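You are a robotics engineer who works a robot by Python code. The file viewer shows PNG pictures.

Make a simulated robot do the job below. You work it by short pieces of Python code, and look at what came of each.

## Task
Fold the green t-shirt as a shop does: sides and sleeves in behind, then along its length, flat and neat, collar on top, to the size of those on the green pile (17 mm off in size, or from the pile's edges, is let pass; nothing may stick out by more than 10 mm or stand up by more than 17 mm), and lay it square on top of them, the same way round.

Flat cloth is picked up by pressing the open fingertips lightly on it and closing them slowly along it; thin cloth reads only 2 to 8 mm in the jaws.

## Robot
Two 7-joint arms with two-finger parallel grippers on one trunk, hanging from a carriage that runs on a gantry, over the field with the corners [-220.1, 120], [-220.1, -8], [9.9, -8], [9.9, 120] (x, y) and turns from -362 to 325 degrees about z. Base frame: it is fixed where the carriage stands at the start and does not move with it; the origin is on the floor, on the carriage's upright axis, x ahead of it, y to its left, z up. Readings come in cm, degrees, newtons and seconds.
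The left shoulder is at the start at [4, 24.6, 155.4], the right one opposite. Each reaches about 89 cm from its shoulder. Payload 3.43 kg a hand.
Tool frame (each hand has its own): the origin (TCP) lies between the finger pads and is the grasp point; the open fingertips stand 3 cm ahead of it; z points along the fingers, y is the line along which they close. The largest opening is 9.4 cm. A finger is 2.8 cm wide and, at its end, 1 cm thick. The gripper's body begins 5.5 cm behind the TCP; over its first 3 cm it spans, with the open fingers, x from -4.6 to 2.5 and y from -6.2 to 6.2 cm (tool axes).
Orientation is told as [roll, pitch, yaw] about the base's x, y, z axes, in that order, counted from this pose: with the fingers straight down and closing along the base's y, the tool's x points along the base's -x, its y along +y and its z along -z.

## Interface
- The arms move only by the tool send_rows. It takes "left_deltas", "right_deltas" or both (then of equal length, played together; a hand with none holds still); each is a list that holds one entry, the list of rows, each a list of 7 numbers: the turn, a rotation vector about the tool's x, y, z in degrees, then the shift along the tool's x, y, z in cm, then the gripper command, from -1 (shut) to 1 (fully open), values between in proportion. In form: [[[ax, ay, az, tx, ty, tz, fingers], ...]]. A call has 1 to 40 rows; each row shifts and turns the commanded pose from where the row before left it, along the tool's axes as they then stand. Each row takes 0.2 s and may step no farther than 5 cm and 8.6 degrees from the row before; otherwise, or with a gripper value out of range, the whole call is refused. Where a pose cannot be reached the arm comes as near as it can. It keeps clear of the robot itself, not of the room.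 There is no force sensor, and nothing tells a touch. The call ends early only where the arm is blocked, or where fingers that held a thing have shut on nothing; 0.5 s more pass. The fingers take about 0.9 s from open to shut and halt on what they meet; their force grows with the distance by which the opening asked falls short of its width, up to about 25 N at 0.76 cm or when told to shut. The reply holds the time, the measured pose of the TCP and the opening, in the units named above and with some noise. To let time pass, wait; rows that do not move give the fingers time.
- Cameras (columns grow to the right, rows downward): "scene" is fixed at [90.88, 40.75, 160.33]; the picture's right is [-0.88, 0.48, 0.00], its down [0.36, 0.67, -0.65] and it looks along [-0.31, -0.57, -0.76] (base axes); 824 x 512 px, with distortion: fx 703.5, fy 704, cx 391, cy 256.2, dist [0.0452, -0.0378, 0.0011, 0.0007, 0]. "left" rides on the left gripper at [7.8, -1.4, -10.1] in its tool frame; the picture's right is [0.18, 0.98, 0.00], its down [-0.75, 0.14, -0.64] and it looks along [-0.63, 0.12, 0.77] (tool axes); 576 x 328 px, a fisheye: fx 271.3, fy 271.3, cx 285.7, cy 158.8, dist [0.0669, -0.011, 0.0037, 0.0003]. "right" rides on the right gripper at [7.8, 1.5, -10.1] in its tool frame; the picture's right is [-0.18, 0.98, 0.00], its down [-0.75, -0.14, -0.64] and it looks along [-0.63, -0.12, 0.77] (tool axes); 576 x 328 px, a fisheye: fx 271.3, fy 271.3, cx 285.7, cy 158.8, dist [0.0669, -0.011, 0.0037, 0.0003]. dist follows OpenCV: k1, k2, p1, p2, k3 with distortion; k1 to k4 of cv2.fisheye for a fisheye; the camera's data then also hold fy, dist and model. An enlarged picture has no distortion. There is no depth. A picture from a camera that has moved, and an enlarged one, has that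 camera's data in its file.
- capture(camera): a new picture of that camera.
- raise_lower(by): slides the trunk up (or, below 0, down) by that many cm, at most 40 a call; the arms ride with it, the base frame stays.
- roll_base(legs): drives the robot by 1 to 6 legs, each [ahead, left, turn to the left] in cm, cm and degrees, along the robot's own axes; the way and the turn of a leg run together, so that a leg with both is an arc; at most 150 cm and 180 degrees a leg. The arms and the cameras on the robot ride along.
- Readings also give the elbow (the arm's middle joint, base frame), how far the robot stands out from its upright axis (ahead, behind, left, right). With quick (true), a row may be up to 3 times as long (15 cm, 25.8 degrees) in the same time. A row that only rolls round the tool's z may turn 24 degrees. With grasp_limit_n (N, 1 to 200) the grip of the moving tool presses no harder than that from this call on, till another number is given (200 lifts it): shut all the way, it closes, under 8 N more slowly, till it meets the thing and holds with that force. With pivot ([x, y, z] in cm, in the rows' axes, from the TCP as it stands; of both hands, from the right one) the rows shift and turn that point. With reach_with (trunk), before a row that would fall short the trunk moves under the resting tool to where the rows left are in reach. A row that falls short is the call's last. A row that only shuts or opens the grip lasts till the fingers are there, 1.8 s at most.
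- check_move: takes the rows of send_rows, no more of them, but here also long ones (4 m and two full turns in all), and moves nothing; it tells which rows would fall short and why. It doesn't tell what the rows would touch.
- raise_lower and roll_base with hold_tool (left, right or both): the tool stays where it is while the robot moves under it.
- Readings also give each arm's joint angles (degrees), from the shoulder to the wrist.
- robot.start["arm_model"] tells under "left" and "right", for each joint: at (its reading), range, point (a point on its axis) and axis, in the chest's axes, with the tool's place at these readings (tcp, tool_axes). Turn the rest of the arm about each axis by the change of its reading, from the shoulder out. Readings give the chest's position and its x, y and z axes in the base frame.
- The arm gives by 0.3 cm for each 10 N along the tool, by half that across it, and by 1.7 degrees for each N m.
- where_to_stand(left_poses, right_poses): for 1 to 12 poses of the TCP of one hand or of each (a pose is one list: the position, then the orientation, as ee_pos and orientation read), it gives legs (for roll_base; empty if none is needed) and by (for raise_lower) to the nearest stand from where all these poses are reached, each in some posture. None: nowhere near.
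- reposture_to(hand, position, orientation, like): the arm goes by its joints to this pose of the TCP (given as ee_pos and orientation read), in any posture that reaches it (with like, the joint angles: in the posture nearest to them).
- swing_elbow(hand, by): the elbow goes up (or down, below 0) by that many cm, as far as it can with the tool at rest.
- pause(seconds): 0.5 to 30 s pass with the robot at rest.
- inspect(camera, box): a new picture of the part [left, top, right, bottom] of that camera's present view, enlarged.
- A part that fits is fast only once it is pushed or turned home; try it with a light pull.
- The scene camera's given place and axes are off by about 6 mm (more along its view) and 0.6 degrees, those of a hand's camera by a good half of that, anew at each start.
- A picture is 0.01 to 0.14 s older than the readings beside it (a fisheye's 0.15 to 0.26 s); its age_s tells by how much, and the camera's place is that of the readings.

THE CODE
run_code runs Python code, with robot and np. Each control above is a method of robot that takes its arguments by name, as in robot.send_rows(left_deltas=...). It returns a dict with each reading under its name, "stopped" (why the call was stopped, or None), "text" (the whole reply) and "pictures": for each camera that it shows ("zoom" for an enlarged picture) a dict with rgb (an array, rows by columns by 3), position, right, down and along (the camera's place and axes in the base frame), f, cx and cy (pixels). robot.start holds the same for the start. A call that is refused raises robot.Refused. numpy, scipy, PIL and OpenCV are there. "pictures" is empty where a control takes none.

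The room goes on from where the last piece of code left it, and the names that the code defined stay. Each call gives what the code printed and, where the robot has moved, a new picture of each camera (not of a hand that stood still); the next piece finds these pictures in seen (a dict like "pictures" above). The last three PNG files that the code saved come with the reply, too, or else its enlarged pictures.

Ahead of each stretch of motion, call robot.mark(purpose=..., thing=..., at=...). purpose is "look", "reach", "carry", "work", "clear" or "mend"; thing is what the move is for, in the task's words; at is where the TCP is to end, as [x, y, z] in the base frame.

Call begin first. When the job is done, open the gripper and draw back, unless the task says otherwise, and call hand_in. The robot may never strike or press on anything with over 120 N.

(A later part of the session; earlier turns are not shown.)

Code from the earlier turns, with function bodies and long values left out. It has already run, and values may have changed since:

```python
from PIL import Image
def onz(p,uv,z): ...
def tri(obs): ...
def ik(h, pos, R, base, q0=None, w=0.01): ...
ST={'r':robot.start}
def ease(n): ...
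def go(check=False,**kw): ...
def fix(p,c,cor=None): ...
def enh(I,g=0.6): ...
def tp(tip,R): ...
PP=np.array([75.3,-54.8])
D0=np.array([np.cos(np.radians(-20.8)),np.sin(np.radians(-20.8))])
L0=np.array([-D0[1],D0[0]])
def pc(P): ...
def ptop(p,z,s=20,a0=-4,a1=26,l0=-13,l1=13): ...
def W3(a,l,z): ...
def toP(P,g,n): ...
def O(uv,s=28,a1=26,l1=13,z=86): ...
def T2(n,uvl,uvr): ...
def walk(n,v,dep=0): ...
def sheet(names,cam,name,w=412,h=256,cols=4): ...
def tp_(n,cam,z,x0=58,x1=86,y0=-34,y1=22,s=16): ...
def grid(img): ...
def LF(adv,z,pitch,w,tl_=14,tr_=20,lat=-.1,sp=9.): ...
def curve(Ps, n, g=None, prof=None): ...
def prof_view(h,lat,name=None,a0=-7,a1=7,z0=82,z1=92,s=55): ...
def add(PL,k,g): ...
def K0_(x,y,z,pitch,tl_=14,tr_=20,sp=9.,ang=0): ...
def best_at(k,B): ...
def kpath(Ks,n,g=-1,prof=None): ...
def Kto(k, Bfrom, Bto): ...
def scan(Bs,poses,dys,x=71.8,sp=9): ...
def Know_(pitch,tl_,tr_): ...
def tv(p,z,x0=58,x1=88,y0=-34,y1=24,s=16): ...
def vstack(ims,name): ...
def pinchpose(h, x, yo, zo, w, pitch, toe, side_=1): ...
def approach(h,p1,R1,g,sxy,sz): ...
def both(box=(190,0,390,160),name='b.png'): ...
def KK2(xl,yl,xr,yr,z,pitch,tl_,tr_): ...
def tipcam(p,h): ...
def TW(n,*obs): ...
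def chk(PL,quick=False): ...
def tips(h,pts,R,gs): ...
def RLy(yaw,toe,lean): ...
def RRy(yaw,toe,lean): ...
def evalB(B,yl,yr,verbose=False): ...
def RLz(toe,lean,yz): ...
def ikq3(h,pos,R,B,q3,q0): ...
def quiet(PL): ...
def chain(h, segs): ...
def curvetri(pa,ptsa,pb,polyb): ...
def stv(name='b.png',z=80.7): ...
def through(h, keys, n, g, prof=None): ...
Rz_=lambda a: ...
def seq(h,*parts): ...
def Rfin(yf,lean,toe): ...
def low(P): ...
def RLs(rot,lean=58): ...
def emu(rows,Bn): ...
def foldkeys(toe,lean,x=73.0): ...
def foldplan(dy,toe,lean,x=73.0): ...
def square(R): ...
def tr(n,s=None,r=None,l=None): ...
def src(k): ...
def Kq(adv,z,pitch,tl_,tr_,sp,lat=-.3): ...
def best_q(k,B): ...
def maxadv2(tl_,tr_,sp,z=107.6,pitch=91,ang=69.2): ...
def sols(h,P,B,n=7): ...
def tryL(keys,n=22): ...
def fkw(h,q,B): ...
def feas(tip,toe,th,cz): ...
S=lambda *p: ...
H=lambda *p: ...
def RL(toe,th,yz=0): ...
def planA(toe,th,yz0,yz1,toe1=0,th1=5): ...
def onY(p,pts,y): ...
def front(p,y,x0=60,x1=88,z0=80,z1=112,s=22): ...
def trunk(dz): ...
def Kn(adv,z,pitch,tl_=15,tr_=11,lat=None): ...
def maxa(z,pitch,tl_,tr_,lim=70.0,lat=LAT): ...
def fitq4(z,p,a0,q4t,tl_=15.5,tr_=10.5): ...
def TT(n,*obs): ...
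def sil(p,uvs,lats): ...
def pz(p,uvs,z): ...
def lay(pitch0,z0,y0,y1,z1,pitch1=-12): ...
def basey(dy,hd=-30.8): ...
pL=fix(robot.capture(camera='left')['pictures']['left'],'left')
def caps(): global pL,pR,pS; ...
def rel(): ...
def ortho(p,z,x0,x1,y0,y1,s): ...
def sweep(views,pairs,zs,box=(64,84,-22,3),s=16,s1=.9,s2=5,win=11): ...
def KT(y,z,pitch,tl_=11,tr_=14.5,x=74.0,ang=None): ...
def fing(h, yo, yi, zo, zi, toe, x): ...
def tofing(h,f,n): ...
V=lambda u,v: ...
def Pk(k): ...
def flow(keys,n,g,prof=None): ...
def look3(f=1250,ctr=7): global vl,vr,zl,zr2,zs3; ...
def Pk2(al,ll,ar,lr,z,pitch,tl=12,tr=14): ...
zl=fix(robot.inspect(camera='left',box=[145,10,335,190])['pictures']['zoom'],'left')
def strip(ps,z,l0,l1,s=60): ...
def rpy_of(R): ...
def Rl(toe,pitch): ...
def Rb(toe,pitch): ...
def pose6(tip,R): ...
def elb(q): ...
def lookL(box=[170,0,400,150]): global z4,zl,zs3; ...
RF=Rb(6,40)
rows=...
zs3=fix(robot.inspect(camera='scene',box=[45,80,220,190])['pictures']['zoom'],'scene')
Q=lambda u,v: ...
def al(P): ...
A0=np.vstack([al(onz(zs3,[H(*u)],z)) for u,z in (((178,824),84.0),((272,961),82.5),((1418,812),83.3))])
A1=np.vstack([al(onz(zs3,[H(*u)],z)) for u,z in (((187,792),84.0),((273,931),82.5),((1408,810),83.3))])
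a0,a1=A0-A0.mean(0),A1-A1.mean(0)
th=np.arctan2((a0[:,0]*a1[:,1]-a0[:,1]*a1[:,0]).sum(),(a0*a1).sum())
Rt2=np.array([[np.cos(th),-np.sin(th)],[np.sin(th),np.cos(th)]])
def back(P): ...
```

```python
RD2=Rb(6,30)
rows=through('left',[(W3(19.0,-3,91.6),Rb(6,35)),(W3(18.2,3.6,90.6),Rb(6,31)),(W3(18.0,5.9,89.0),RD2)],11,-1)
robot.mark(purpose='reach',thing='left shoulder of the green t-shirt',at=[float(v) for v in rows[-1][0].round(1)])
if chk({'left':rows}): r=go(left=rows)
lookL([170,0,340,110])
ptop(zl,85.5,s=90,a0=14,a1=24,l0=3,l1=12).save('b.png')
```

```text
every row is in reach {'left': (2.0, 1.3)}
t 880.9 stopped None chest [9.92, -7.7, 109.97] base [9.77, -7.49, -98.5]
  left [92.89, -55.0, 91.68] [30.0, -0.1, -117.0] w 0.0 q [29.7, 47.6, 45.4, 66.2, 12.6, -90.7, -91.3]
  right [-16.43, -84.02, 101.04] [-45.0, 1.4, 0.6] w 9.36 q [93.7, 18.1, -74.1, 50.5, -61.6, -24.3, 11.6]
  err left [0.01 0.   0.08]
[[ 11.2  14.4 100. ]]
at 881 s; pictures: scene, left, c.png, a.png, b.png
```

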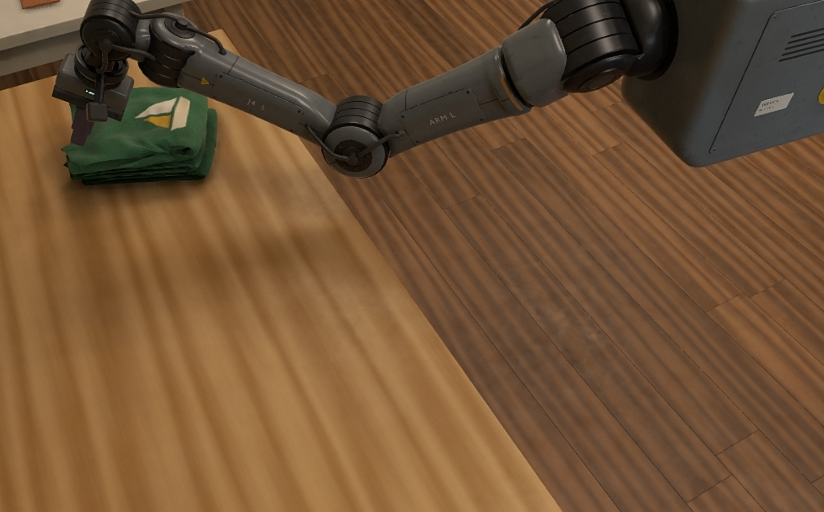

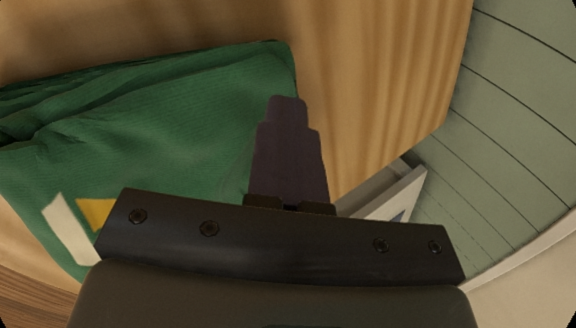

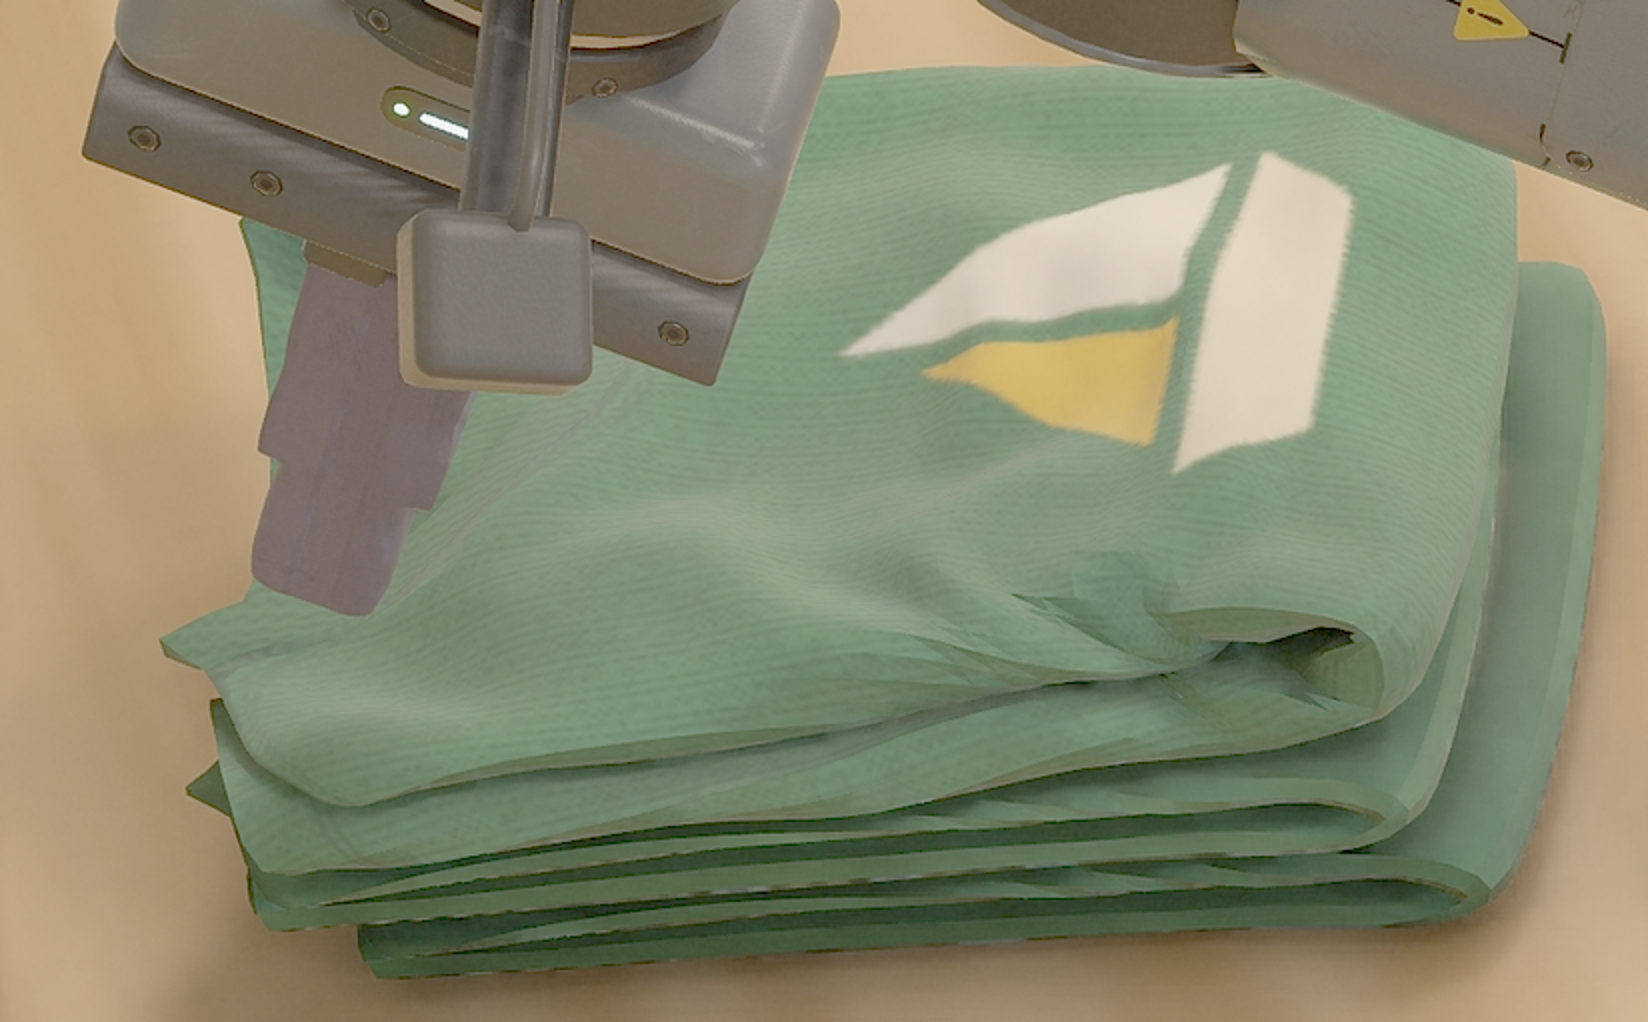

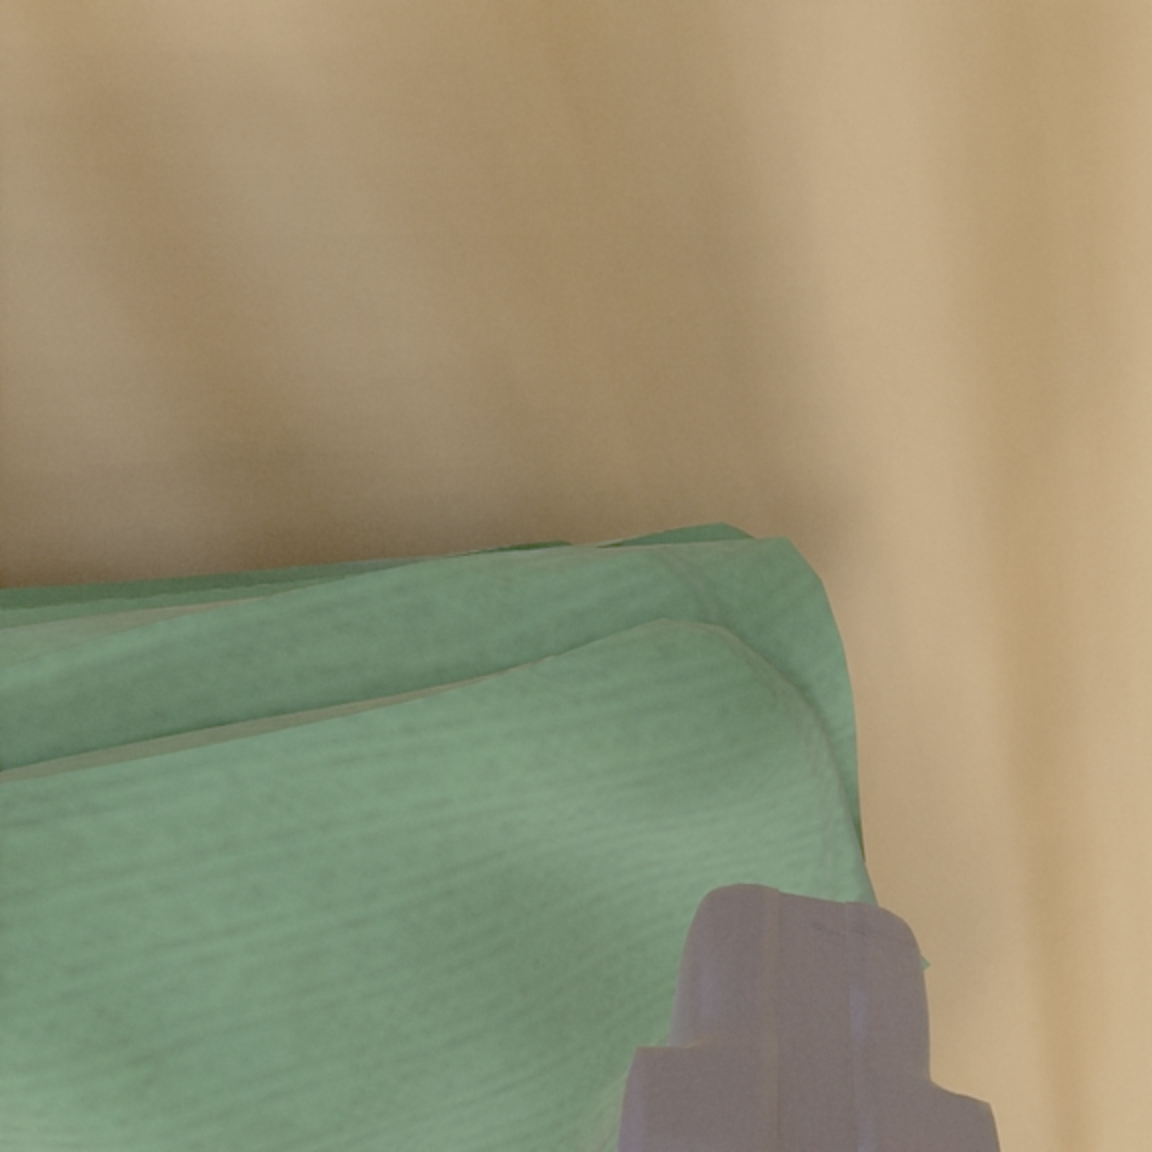

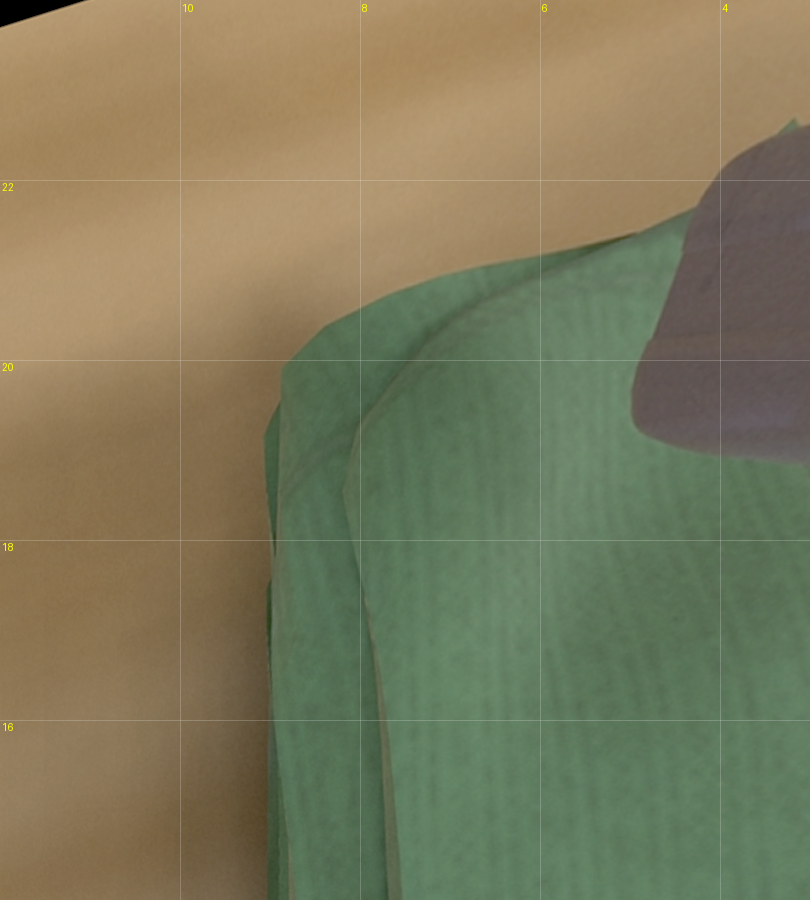

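```python
rows=[tp(W3(a,l,z),RD2)+(-1,) for a,l,z in ((18.15,5.9,88.4),(18.4,5.95,87.3),(18.55,6.0,86.3),(18.6,6.0,85.65),(18.6,6.0,85.38),(18.7,6.1,85.33),(18.95,6.35,85.32),(19.25,6.6,85.32),(19.5,6.8,85.32),(19.6,6.88,85.32),(19.6,6.88,85.32),(19.6,6.88,85.6),(19.6,6.85,86.3),(19.4,6.7,87.4),(18.9,6.3,88.5),(18.4,6.0,89.2),(18.2,5.9,89.4))]
robot.mark(purpose='work',thing='left shoulder of the green t-shirt (smooth it over the hem)',at=[float(v) for v in rows[9][0].round(1)])
if chk({'left':rows}): r=go(left=rows)
lookL([170,0,340,110])
ptop(zl,85.5,s=90,a0=14,a1=24,l0=3,l1=12).save('b.png')
```

```text
every row is in reach {'left': (1.3, 0.0)}
t 884.5 stopped None chest [9.91, -7.68, 109.97] base [9.76, -7.48, -98.5]
  left [93.08, -54.98, 92.03] [30.0, -0.1, -116.9] w 0.0 q [30.1, 48.2, 45.4, 65.7, 11.3, -90.8, -90.3]
  right [-16.44, -84.0, 101.04] [-45.0, 1.4, 0.6] w 9.36 q [93.7, 18.1, -74.1, 50.5, -61.6, -24.3, 11.6]
  err left [0.01 0.09 0.03]
[[ 11.4  14.5 100.3]]
at 885 s; pictures: scene, left, c.png, a.png, b.png
```

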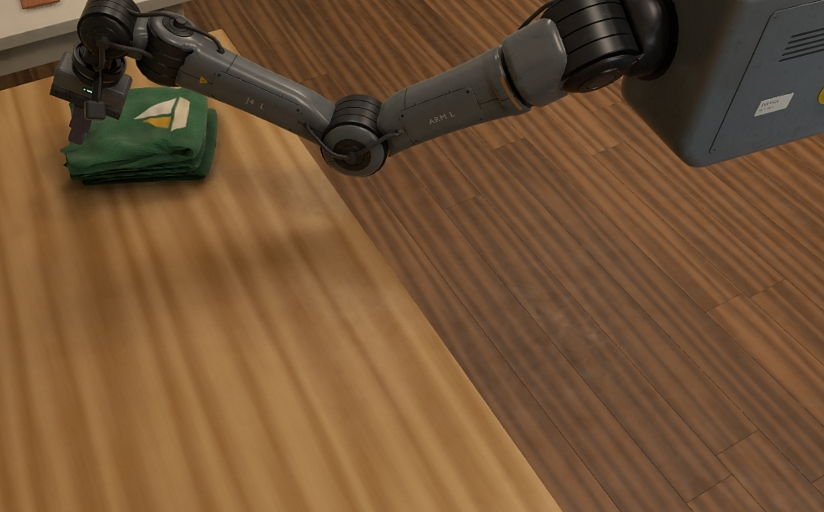

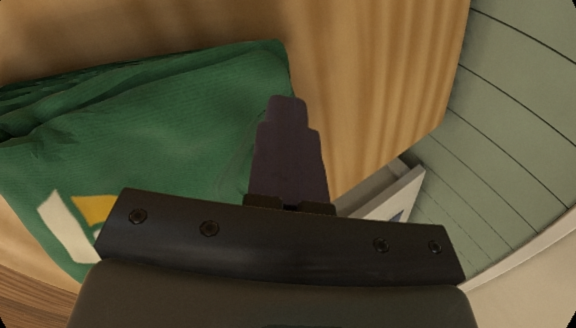

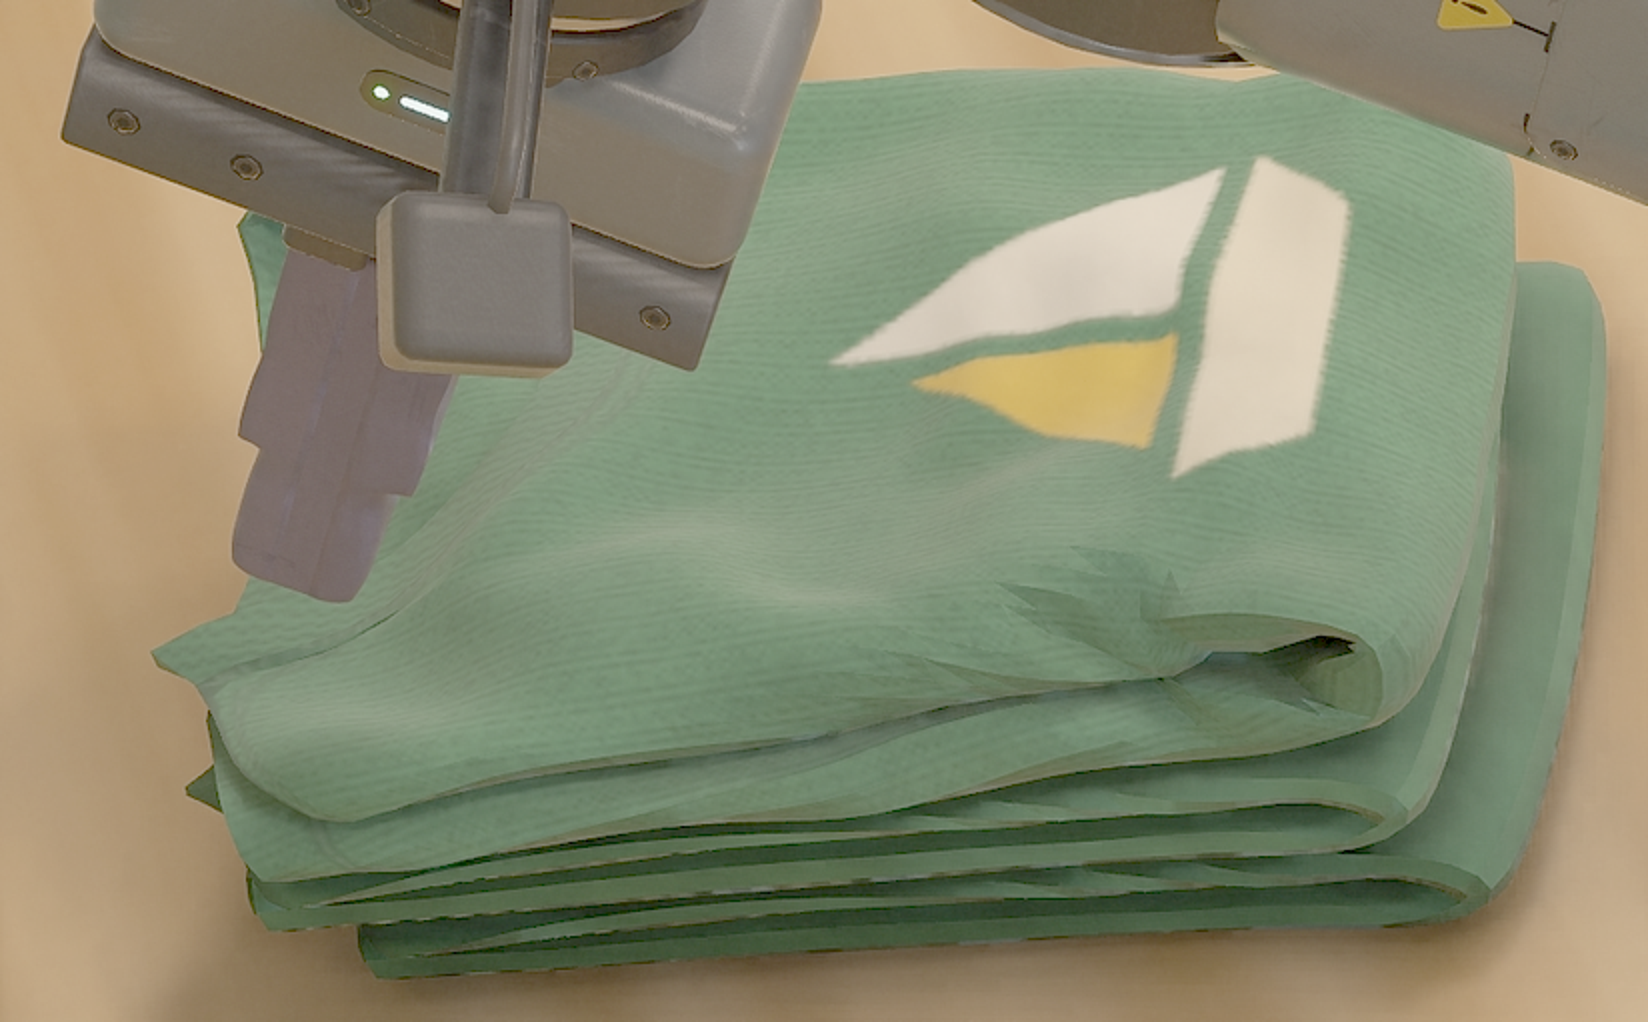

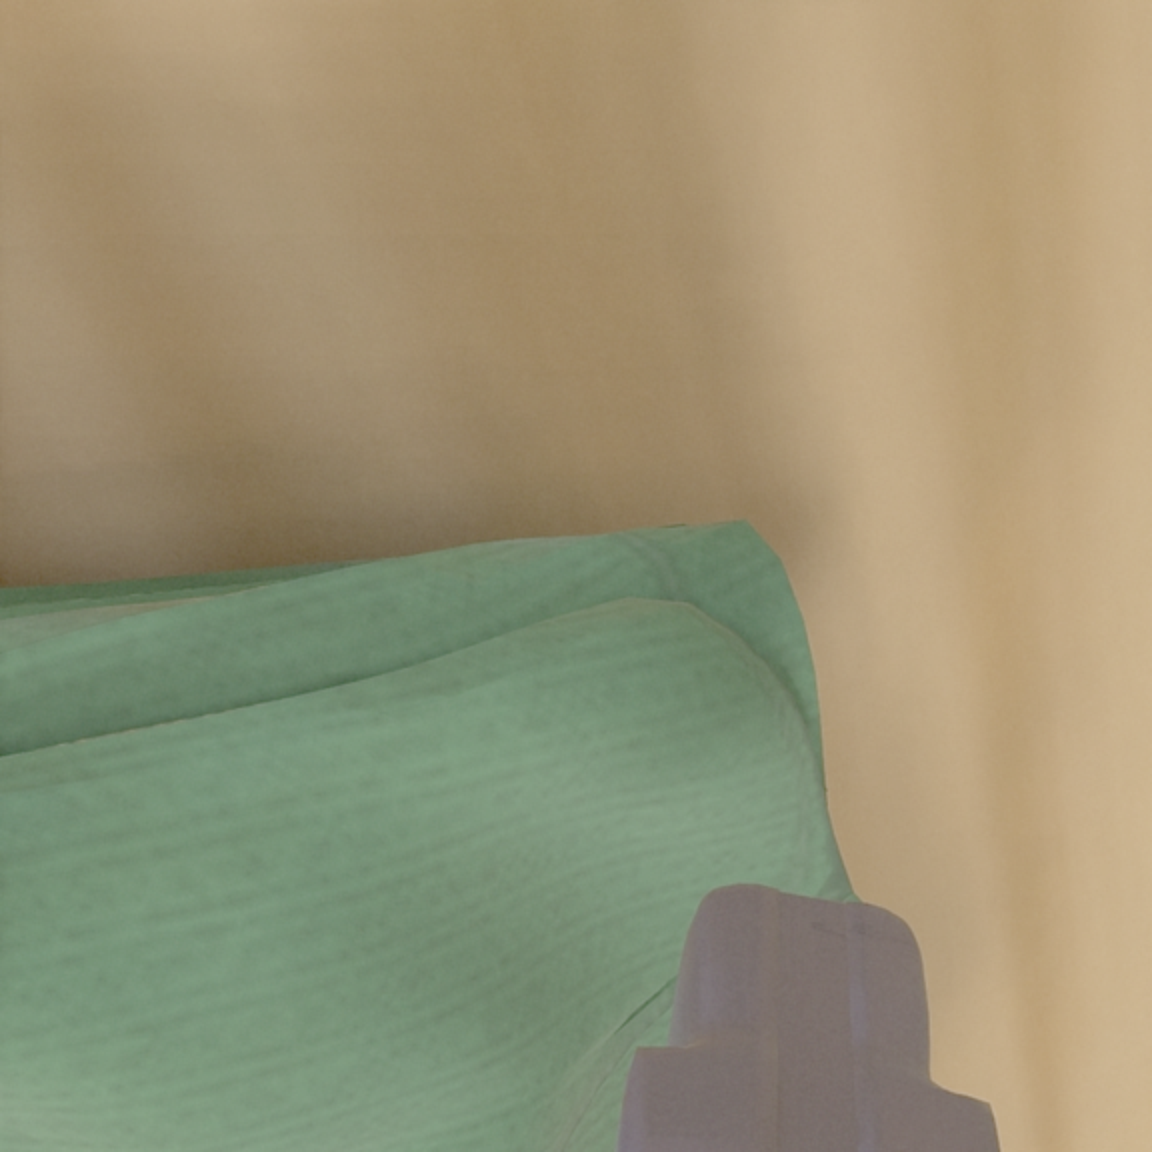

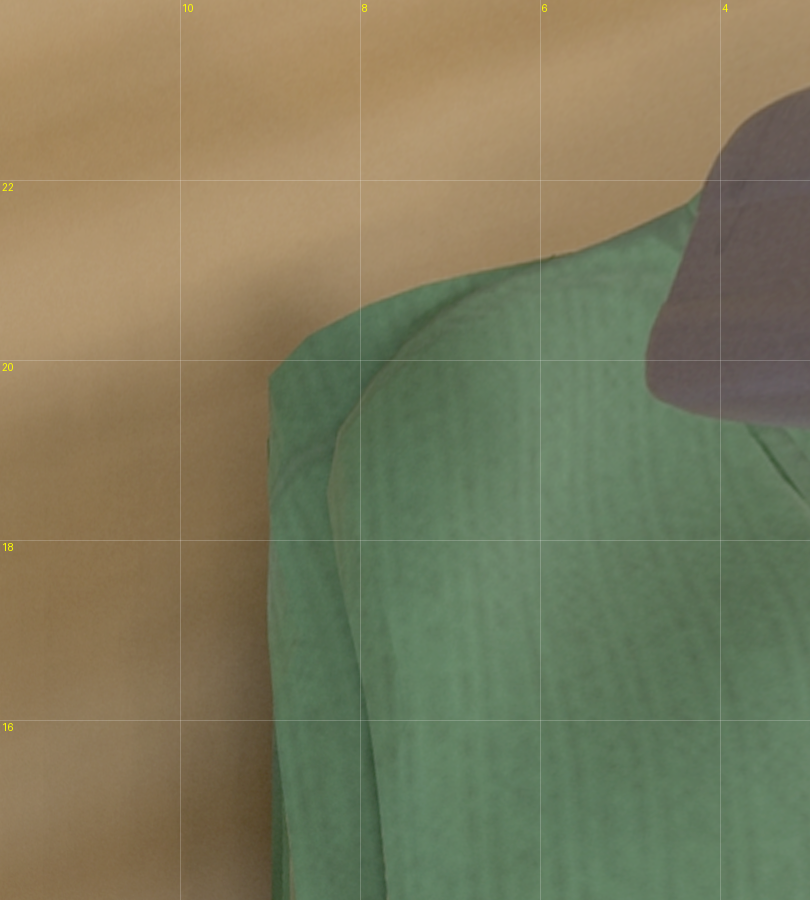

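```python
z4=fix(robot.inspect(camera='scene',box=[52,135,112,190])['pictures']['zoom'],'scene'); enh(Image.fromarray(z4['rgb']),0.42).resize((1648,1022),Image.BICUBIC).save('c.png')
for n,a,b in (('hem corner',(258,879),(747,520)),('hem corner 2',(240,858),(782,562)),('hem front',(215,775),(815,670)),('sh a',(338,821),(635,598)),('sh b',(300,812),(690,604)),('sh c',(245,775),(765,658))):
    X_,e=tri([(zs3,H(*a)),(zl,H(*b))]); print(n,al(X_).round(2),round(X_[2],2),e)
B=(9.91,-7.68,-98.5,109.97)
for pitch in (22,25,28):
    p,R=tp(W3(22.5,9.6,84.8),Rb(37,pitch)); print(pitch,ik('left',p,R,B,ST['r']['left_joint angles'] if 0 else [30,48,45,65,11,-90,-90]))
```

```text
hem corner [[20.3   8.68]] 84.6 [0.04, 0.04]
hem corner 2 [[20.64  8.28]] 84.78 [0.08, 0.08]
hem front [[20.65  7.49]] 85.89 [0.05, 0.05]
sh a [[18.74  8.25]] 85.3 [0.04, 0.04]
sh b [[19.27  8.22]] 85.54 [0.05, 0.05]
sh c [[20.02  7.73]] 85.99 [0.12, 0.12]
22 (array([  48.,   63.,   51.,   27.,   -7.,  -80., -117.]), 0.0, 0.0)
25 (array([  42.,   60.,   58.,   35.,   -9.,  -81., -117.]), 0.0, 0.0)
28 (array([  39.,   57.,   62.,   40.,  -10.,  -81., -117.]), 0.0, 0.0)
at 885 s; pictures: c.png
```

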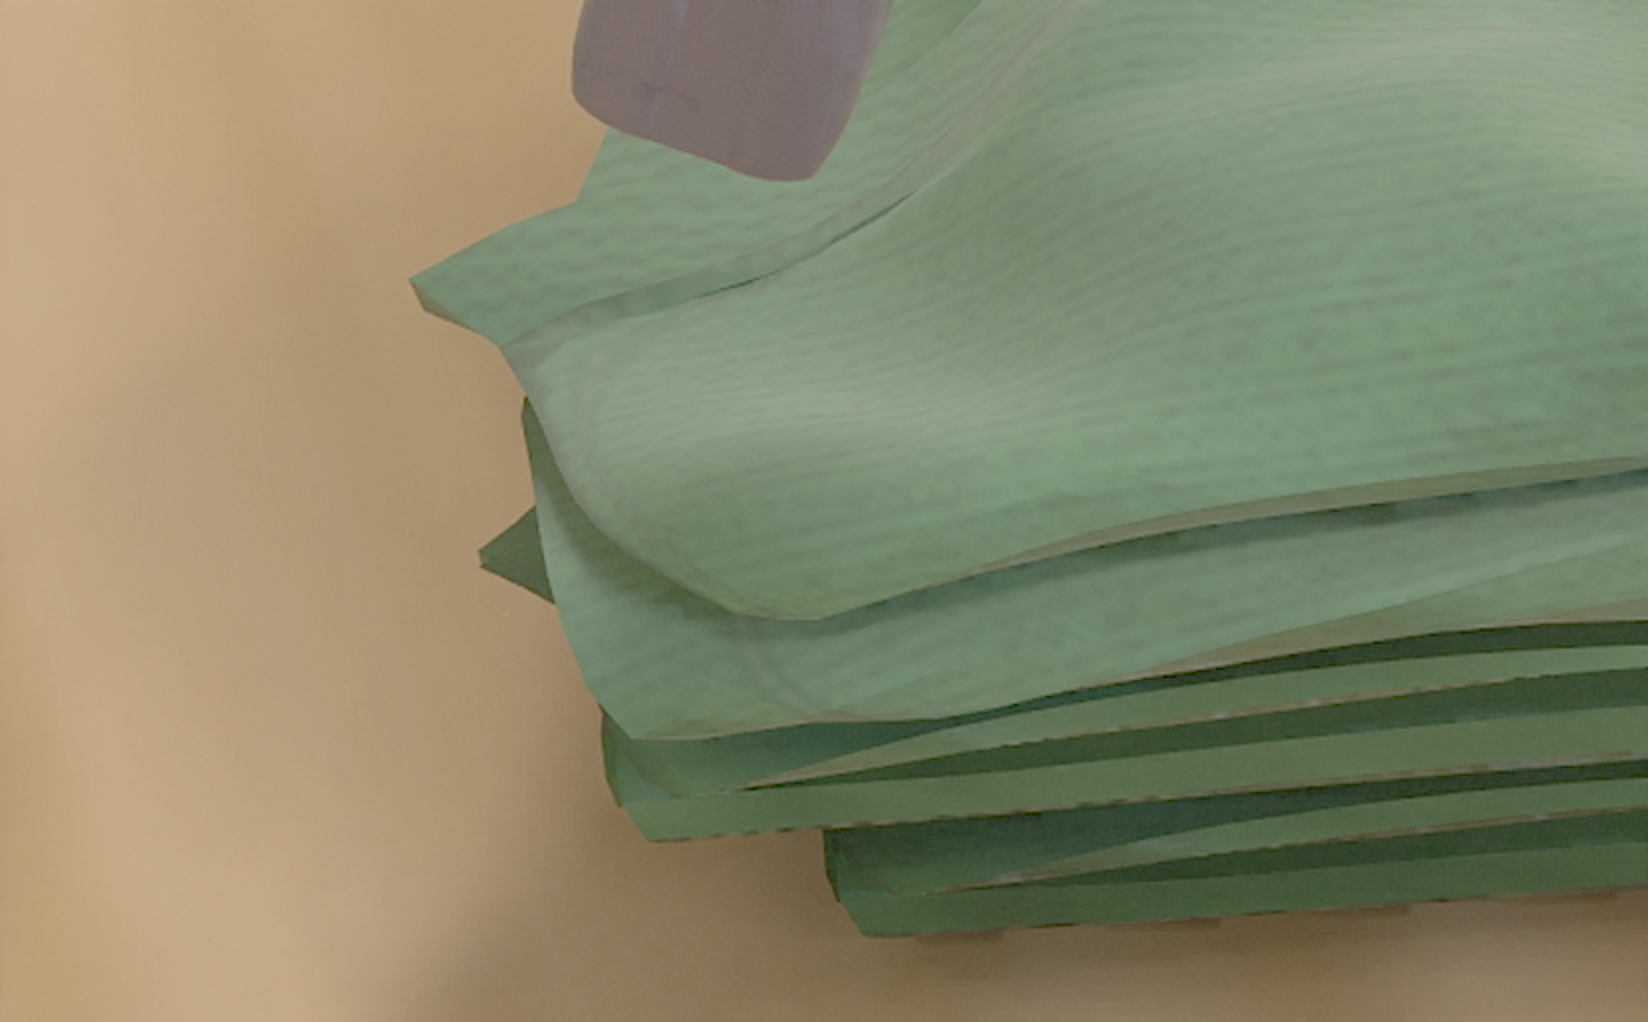

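```python
rows=[tp(W3(a,l,z),RD2)+(-1,) for a,l,z in ((18.15,6.0,88.6),(18.1,6.15,87.4),(18.1,6.25,86.3),(18.1,6.3,85.65),(18.1,6.3,85.38),(18.25,6.3,85.33),(18.55,6.3,85.32),(18.95,6.3,85.32),(19.35,6.3,85.32),(19.7,6.3,85.32),(19.95,6.3,85.32),(20.0,6.3,85.32),(20.0,6.3,85.32),(20.0,6.3,85.6),(20.0,6.3,86.3),(19.7,6.2,87.4),(19.1,6.1,88.5),(18.5,5.95,89.2),(18.2,5.9,89.4))]
robot.mark(purpose='work',thing='left shoulder of the green t-shirt (smooth it over the hem)',at=[float(v) for v in rows[11][0].round(1)])
if chk({'left':rows}): r=go(left=rows)
lookL([170,0,340,110])
ptop(zl,85.5,s=90,a0=14,a1=24,l0=3,l1=12).save('b.png')
```

```text
every row is in reach {'left': (1.3, 0.0)}
t 888.6 stopped None chest [9.9, -7.68, 110.07] base [9.76, -7.48, -98.5]
  left [93.07, -55.0, 91.99] [30.0, -0.1, -116.9] w 0.0 q [30.5, 48.1, 44.6, 65.4, 14.9, -90.6, -93.4]
  right [-16.45, -84.0, 101.04] [-45.0, 1.4, 0.6] w 9.36 q [93.6, 18.1, -74.1, 50.6, -61.5, -24.3, 11.6]
  err left [-0.    0.07 -0.01]
[[ 11.4  14.5 100.3]]
at 889 s; pictures: scene, c.png, a.png, b.png
```

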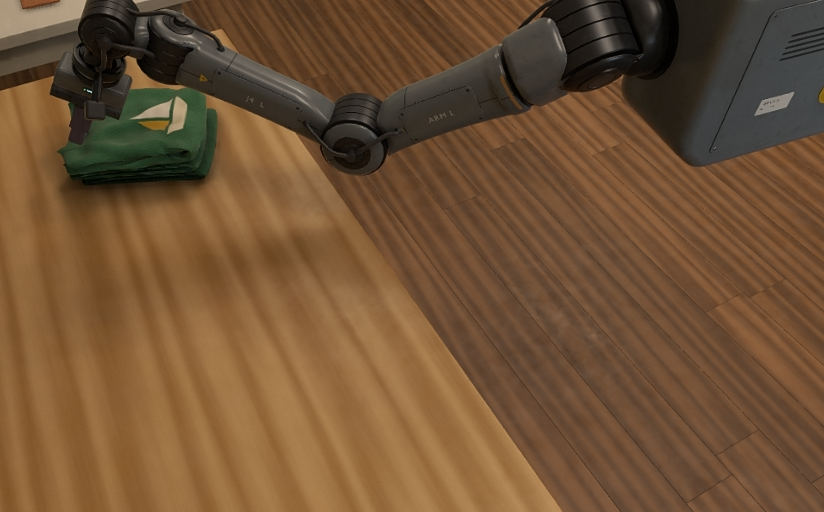

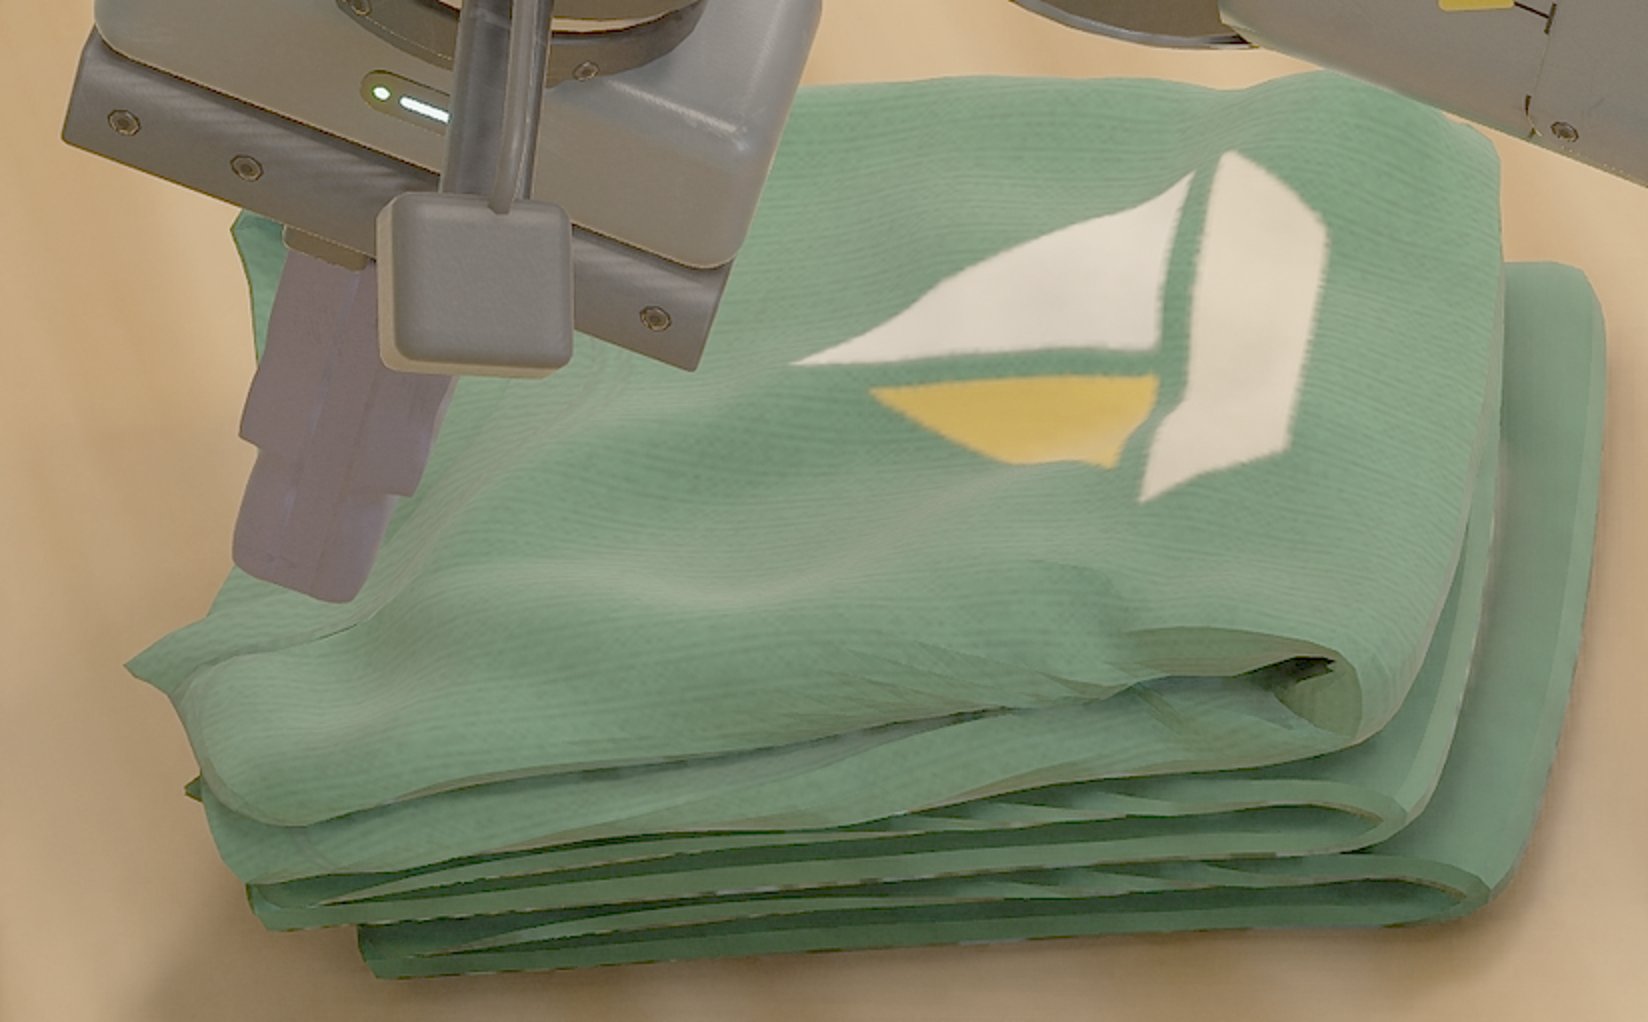

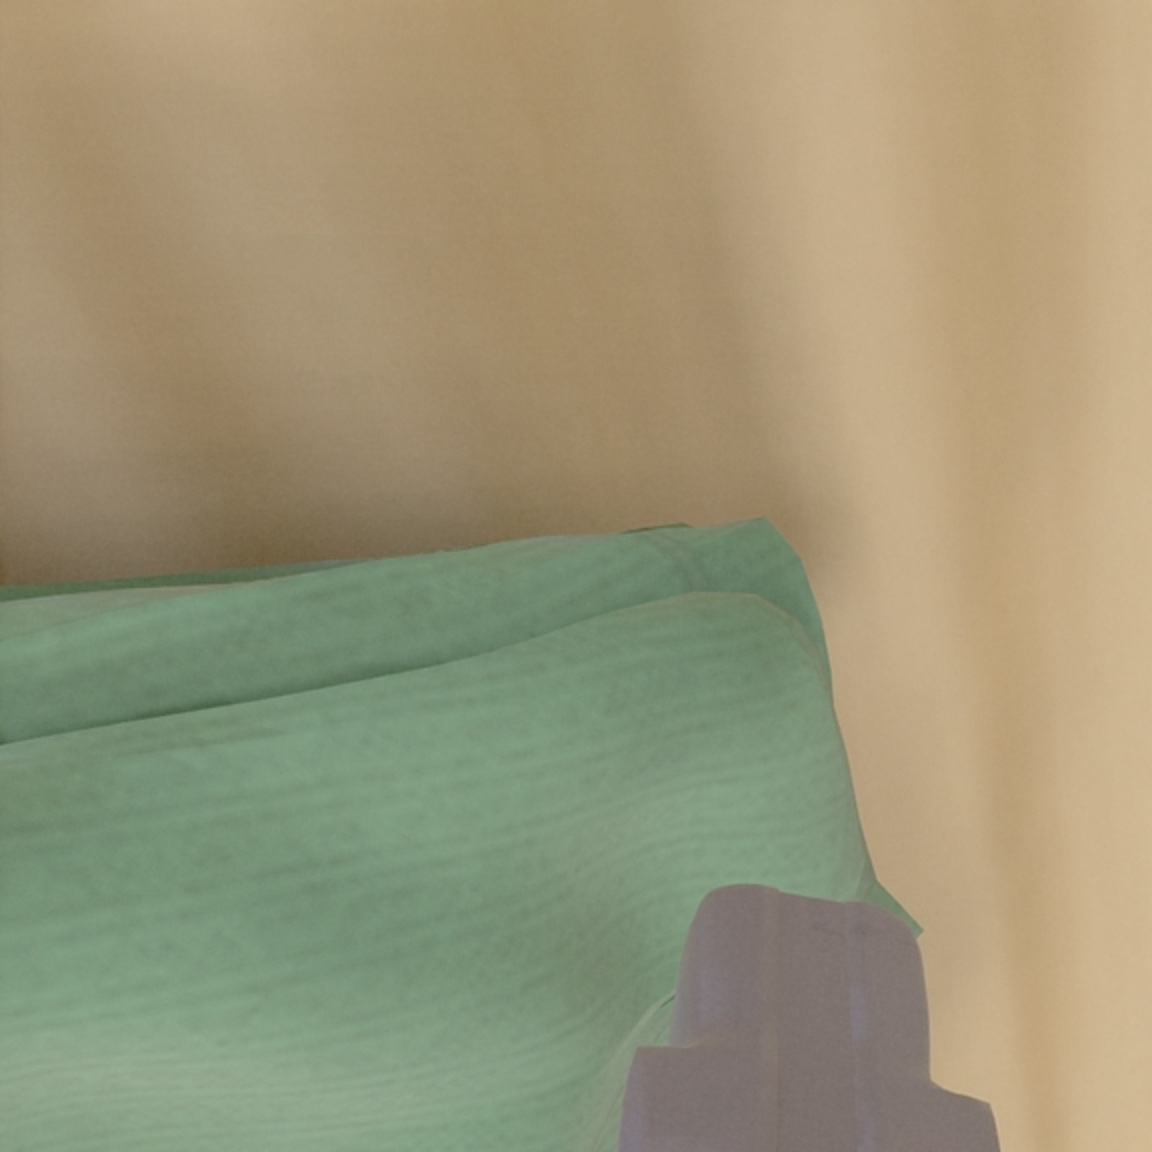

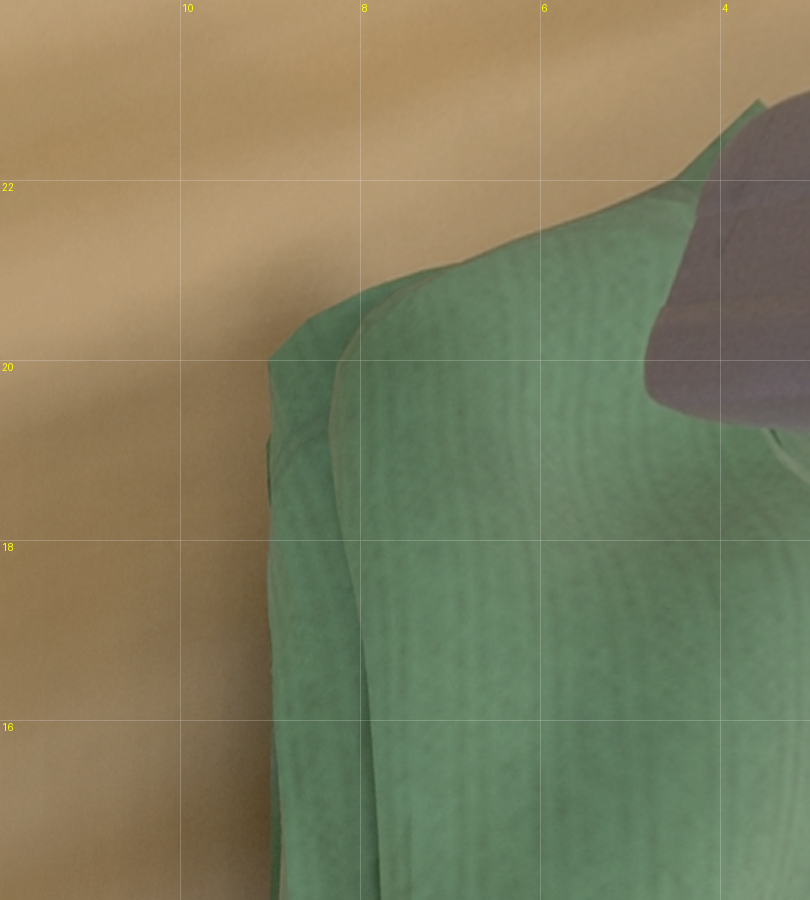

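```python
rows=through('left',[(W3(15.5,5.0,93.0),Rb(4,33)),(W3(9.0,3.0,98.0),Rb(0,38)),(W3(6.0,2.0,100.0),Rb(-2,40))],12,1)
q=[30.5,48.1,44.6,65.4,14.9,-90.6,-93.4]
for p,R,g in rows[::3]+rows[-1:]:
    q,e1,e2=ik('left',p,R,B,q); print(pc(p+3*R[:,2])[0],q,e1,elb(q),round(g,2))
robot.mark(purpose='clear',thing='green t-shirt',at=[float(v) for v in rows[-1][0].round(1)])
if chk({'left':rows}): r=go(left=rows)
print(r['left_elbow'])
zs3=fix(robot.inspect(camera='scene',box=[45,80,220,190])['pictures']['zoom'],'scene'); enh(Image.fromarray(zs3['rgb']),0.42).resize((1648,1022),Image.BICUBIC).save('c.png')
caps(); ptop(pL,86.3,s=34).save('b.png'); print(pc(pL['position']))
```

```text
[17.9  5.8 89.8] [ 30.  48.  44.  67.  15. -91. -93.] 0.0 [ 58.2 -31.5  92.9] -0.92
[15.2  4.9 93.3] [ 26.  48.  42.  77.  18. -97. -89.] 0.0 [ 58.3 -30.4  92. ] -0.1
[11.4  3.8 96.4] [  20.   48.   39.   88.   21. -103.  -84.] 0.0 [ 58.5 -28.6  90.9] 0.8
[ 7.3  2.4 99.1] [  15.   51.   35.   97.   23. -109.  -76.] 0.0 [ 59.7 -26.9  91.4] 1
[  6.   2. 100.] [  19.   46.   39.  100.    0. -110.  -60.] 0.14 [ 57.7 -28.5  89.8] 1
every row is in reach {'left': (1.7, 1.3)}
t 891.5 stopped None chest [9.91, -7.7, 109.94] base [9.76, -7.49, -98.5]
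  left [79.79, -54.43, 102.38] [40.2, -0.1, -108.7] w 9.39 q [13.5, 53.0, 32.2, 99.0, 26.6, -111.5, -74.9]
  right [-16.44, -84.02, 101.06] [-45.0, 1.4, 0.6] w 9.36 q [93.8, 18.1, -74.1, 50.5, -61.6, -24.3, 11.6]
  err left [-0.    0.01  0.08]
[60.4, -26.2, 92.0]
[[ -3.7   9.4 109.5]]
at 891 s; pictures: scene, left, c.png, b.png
```

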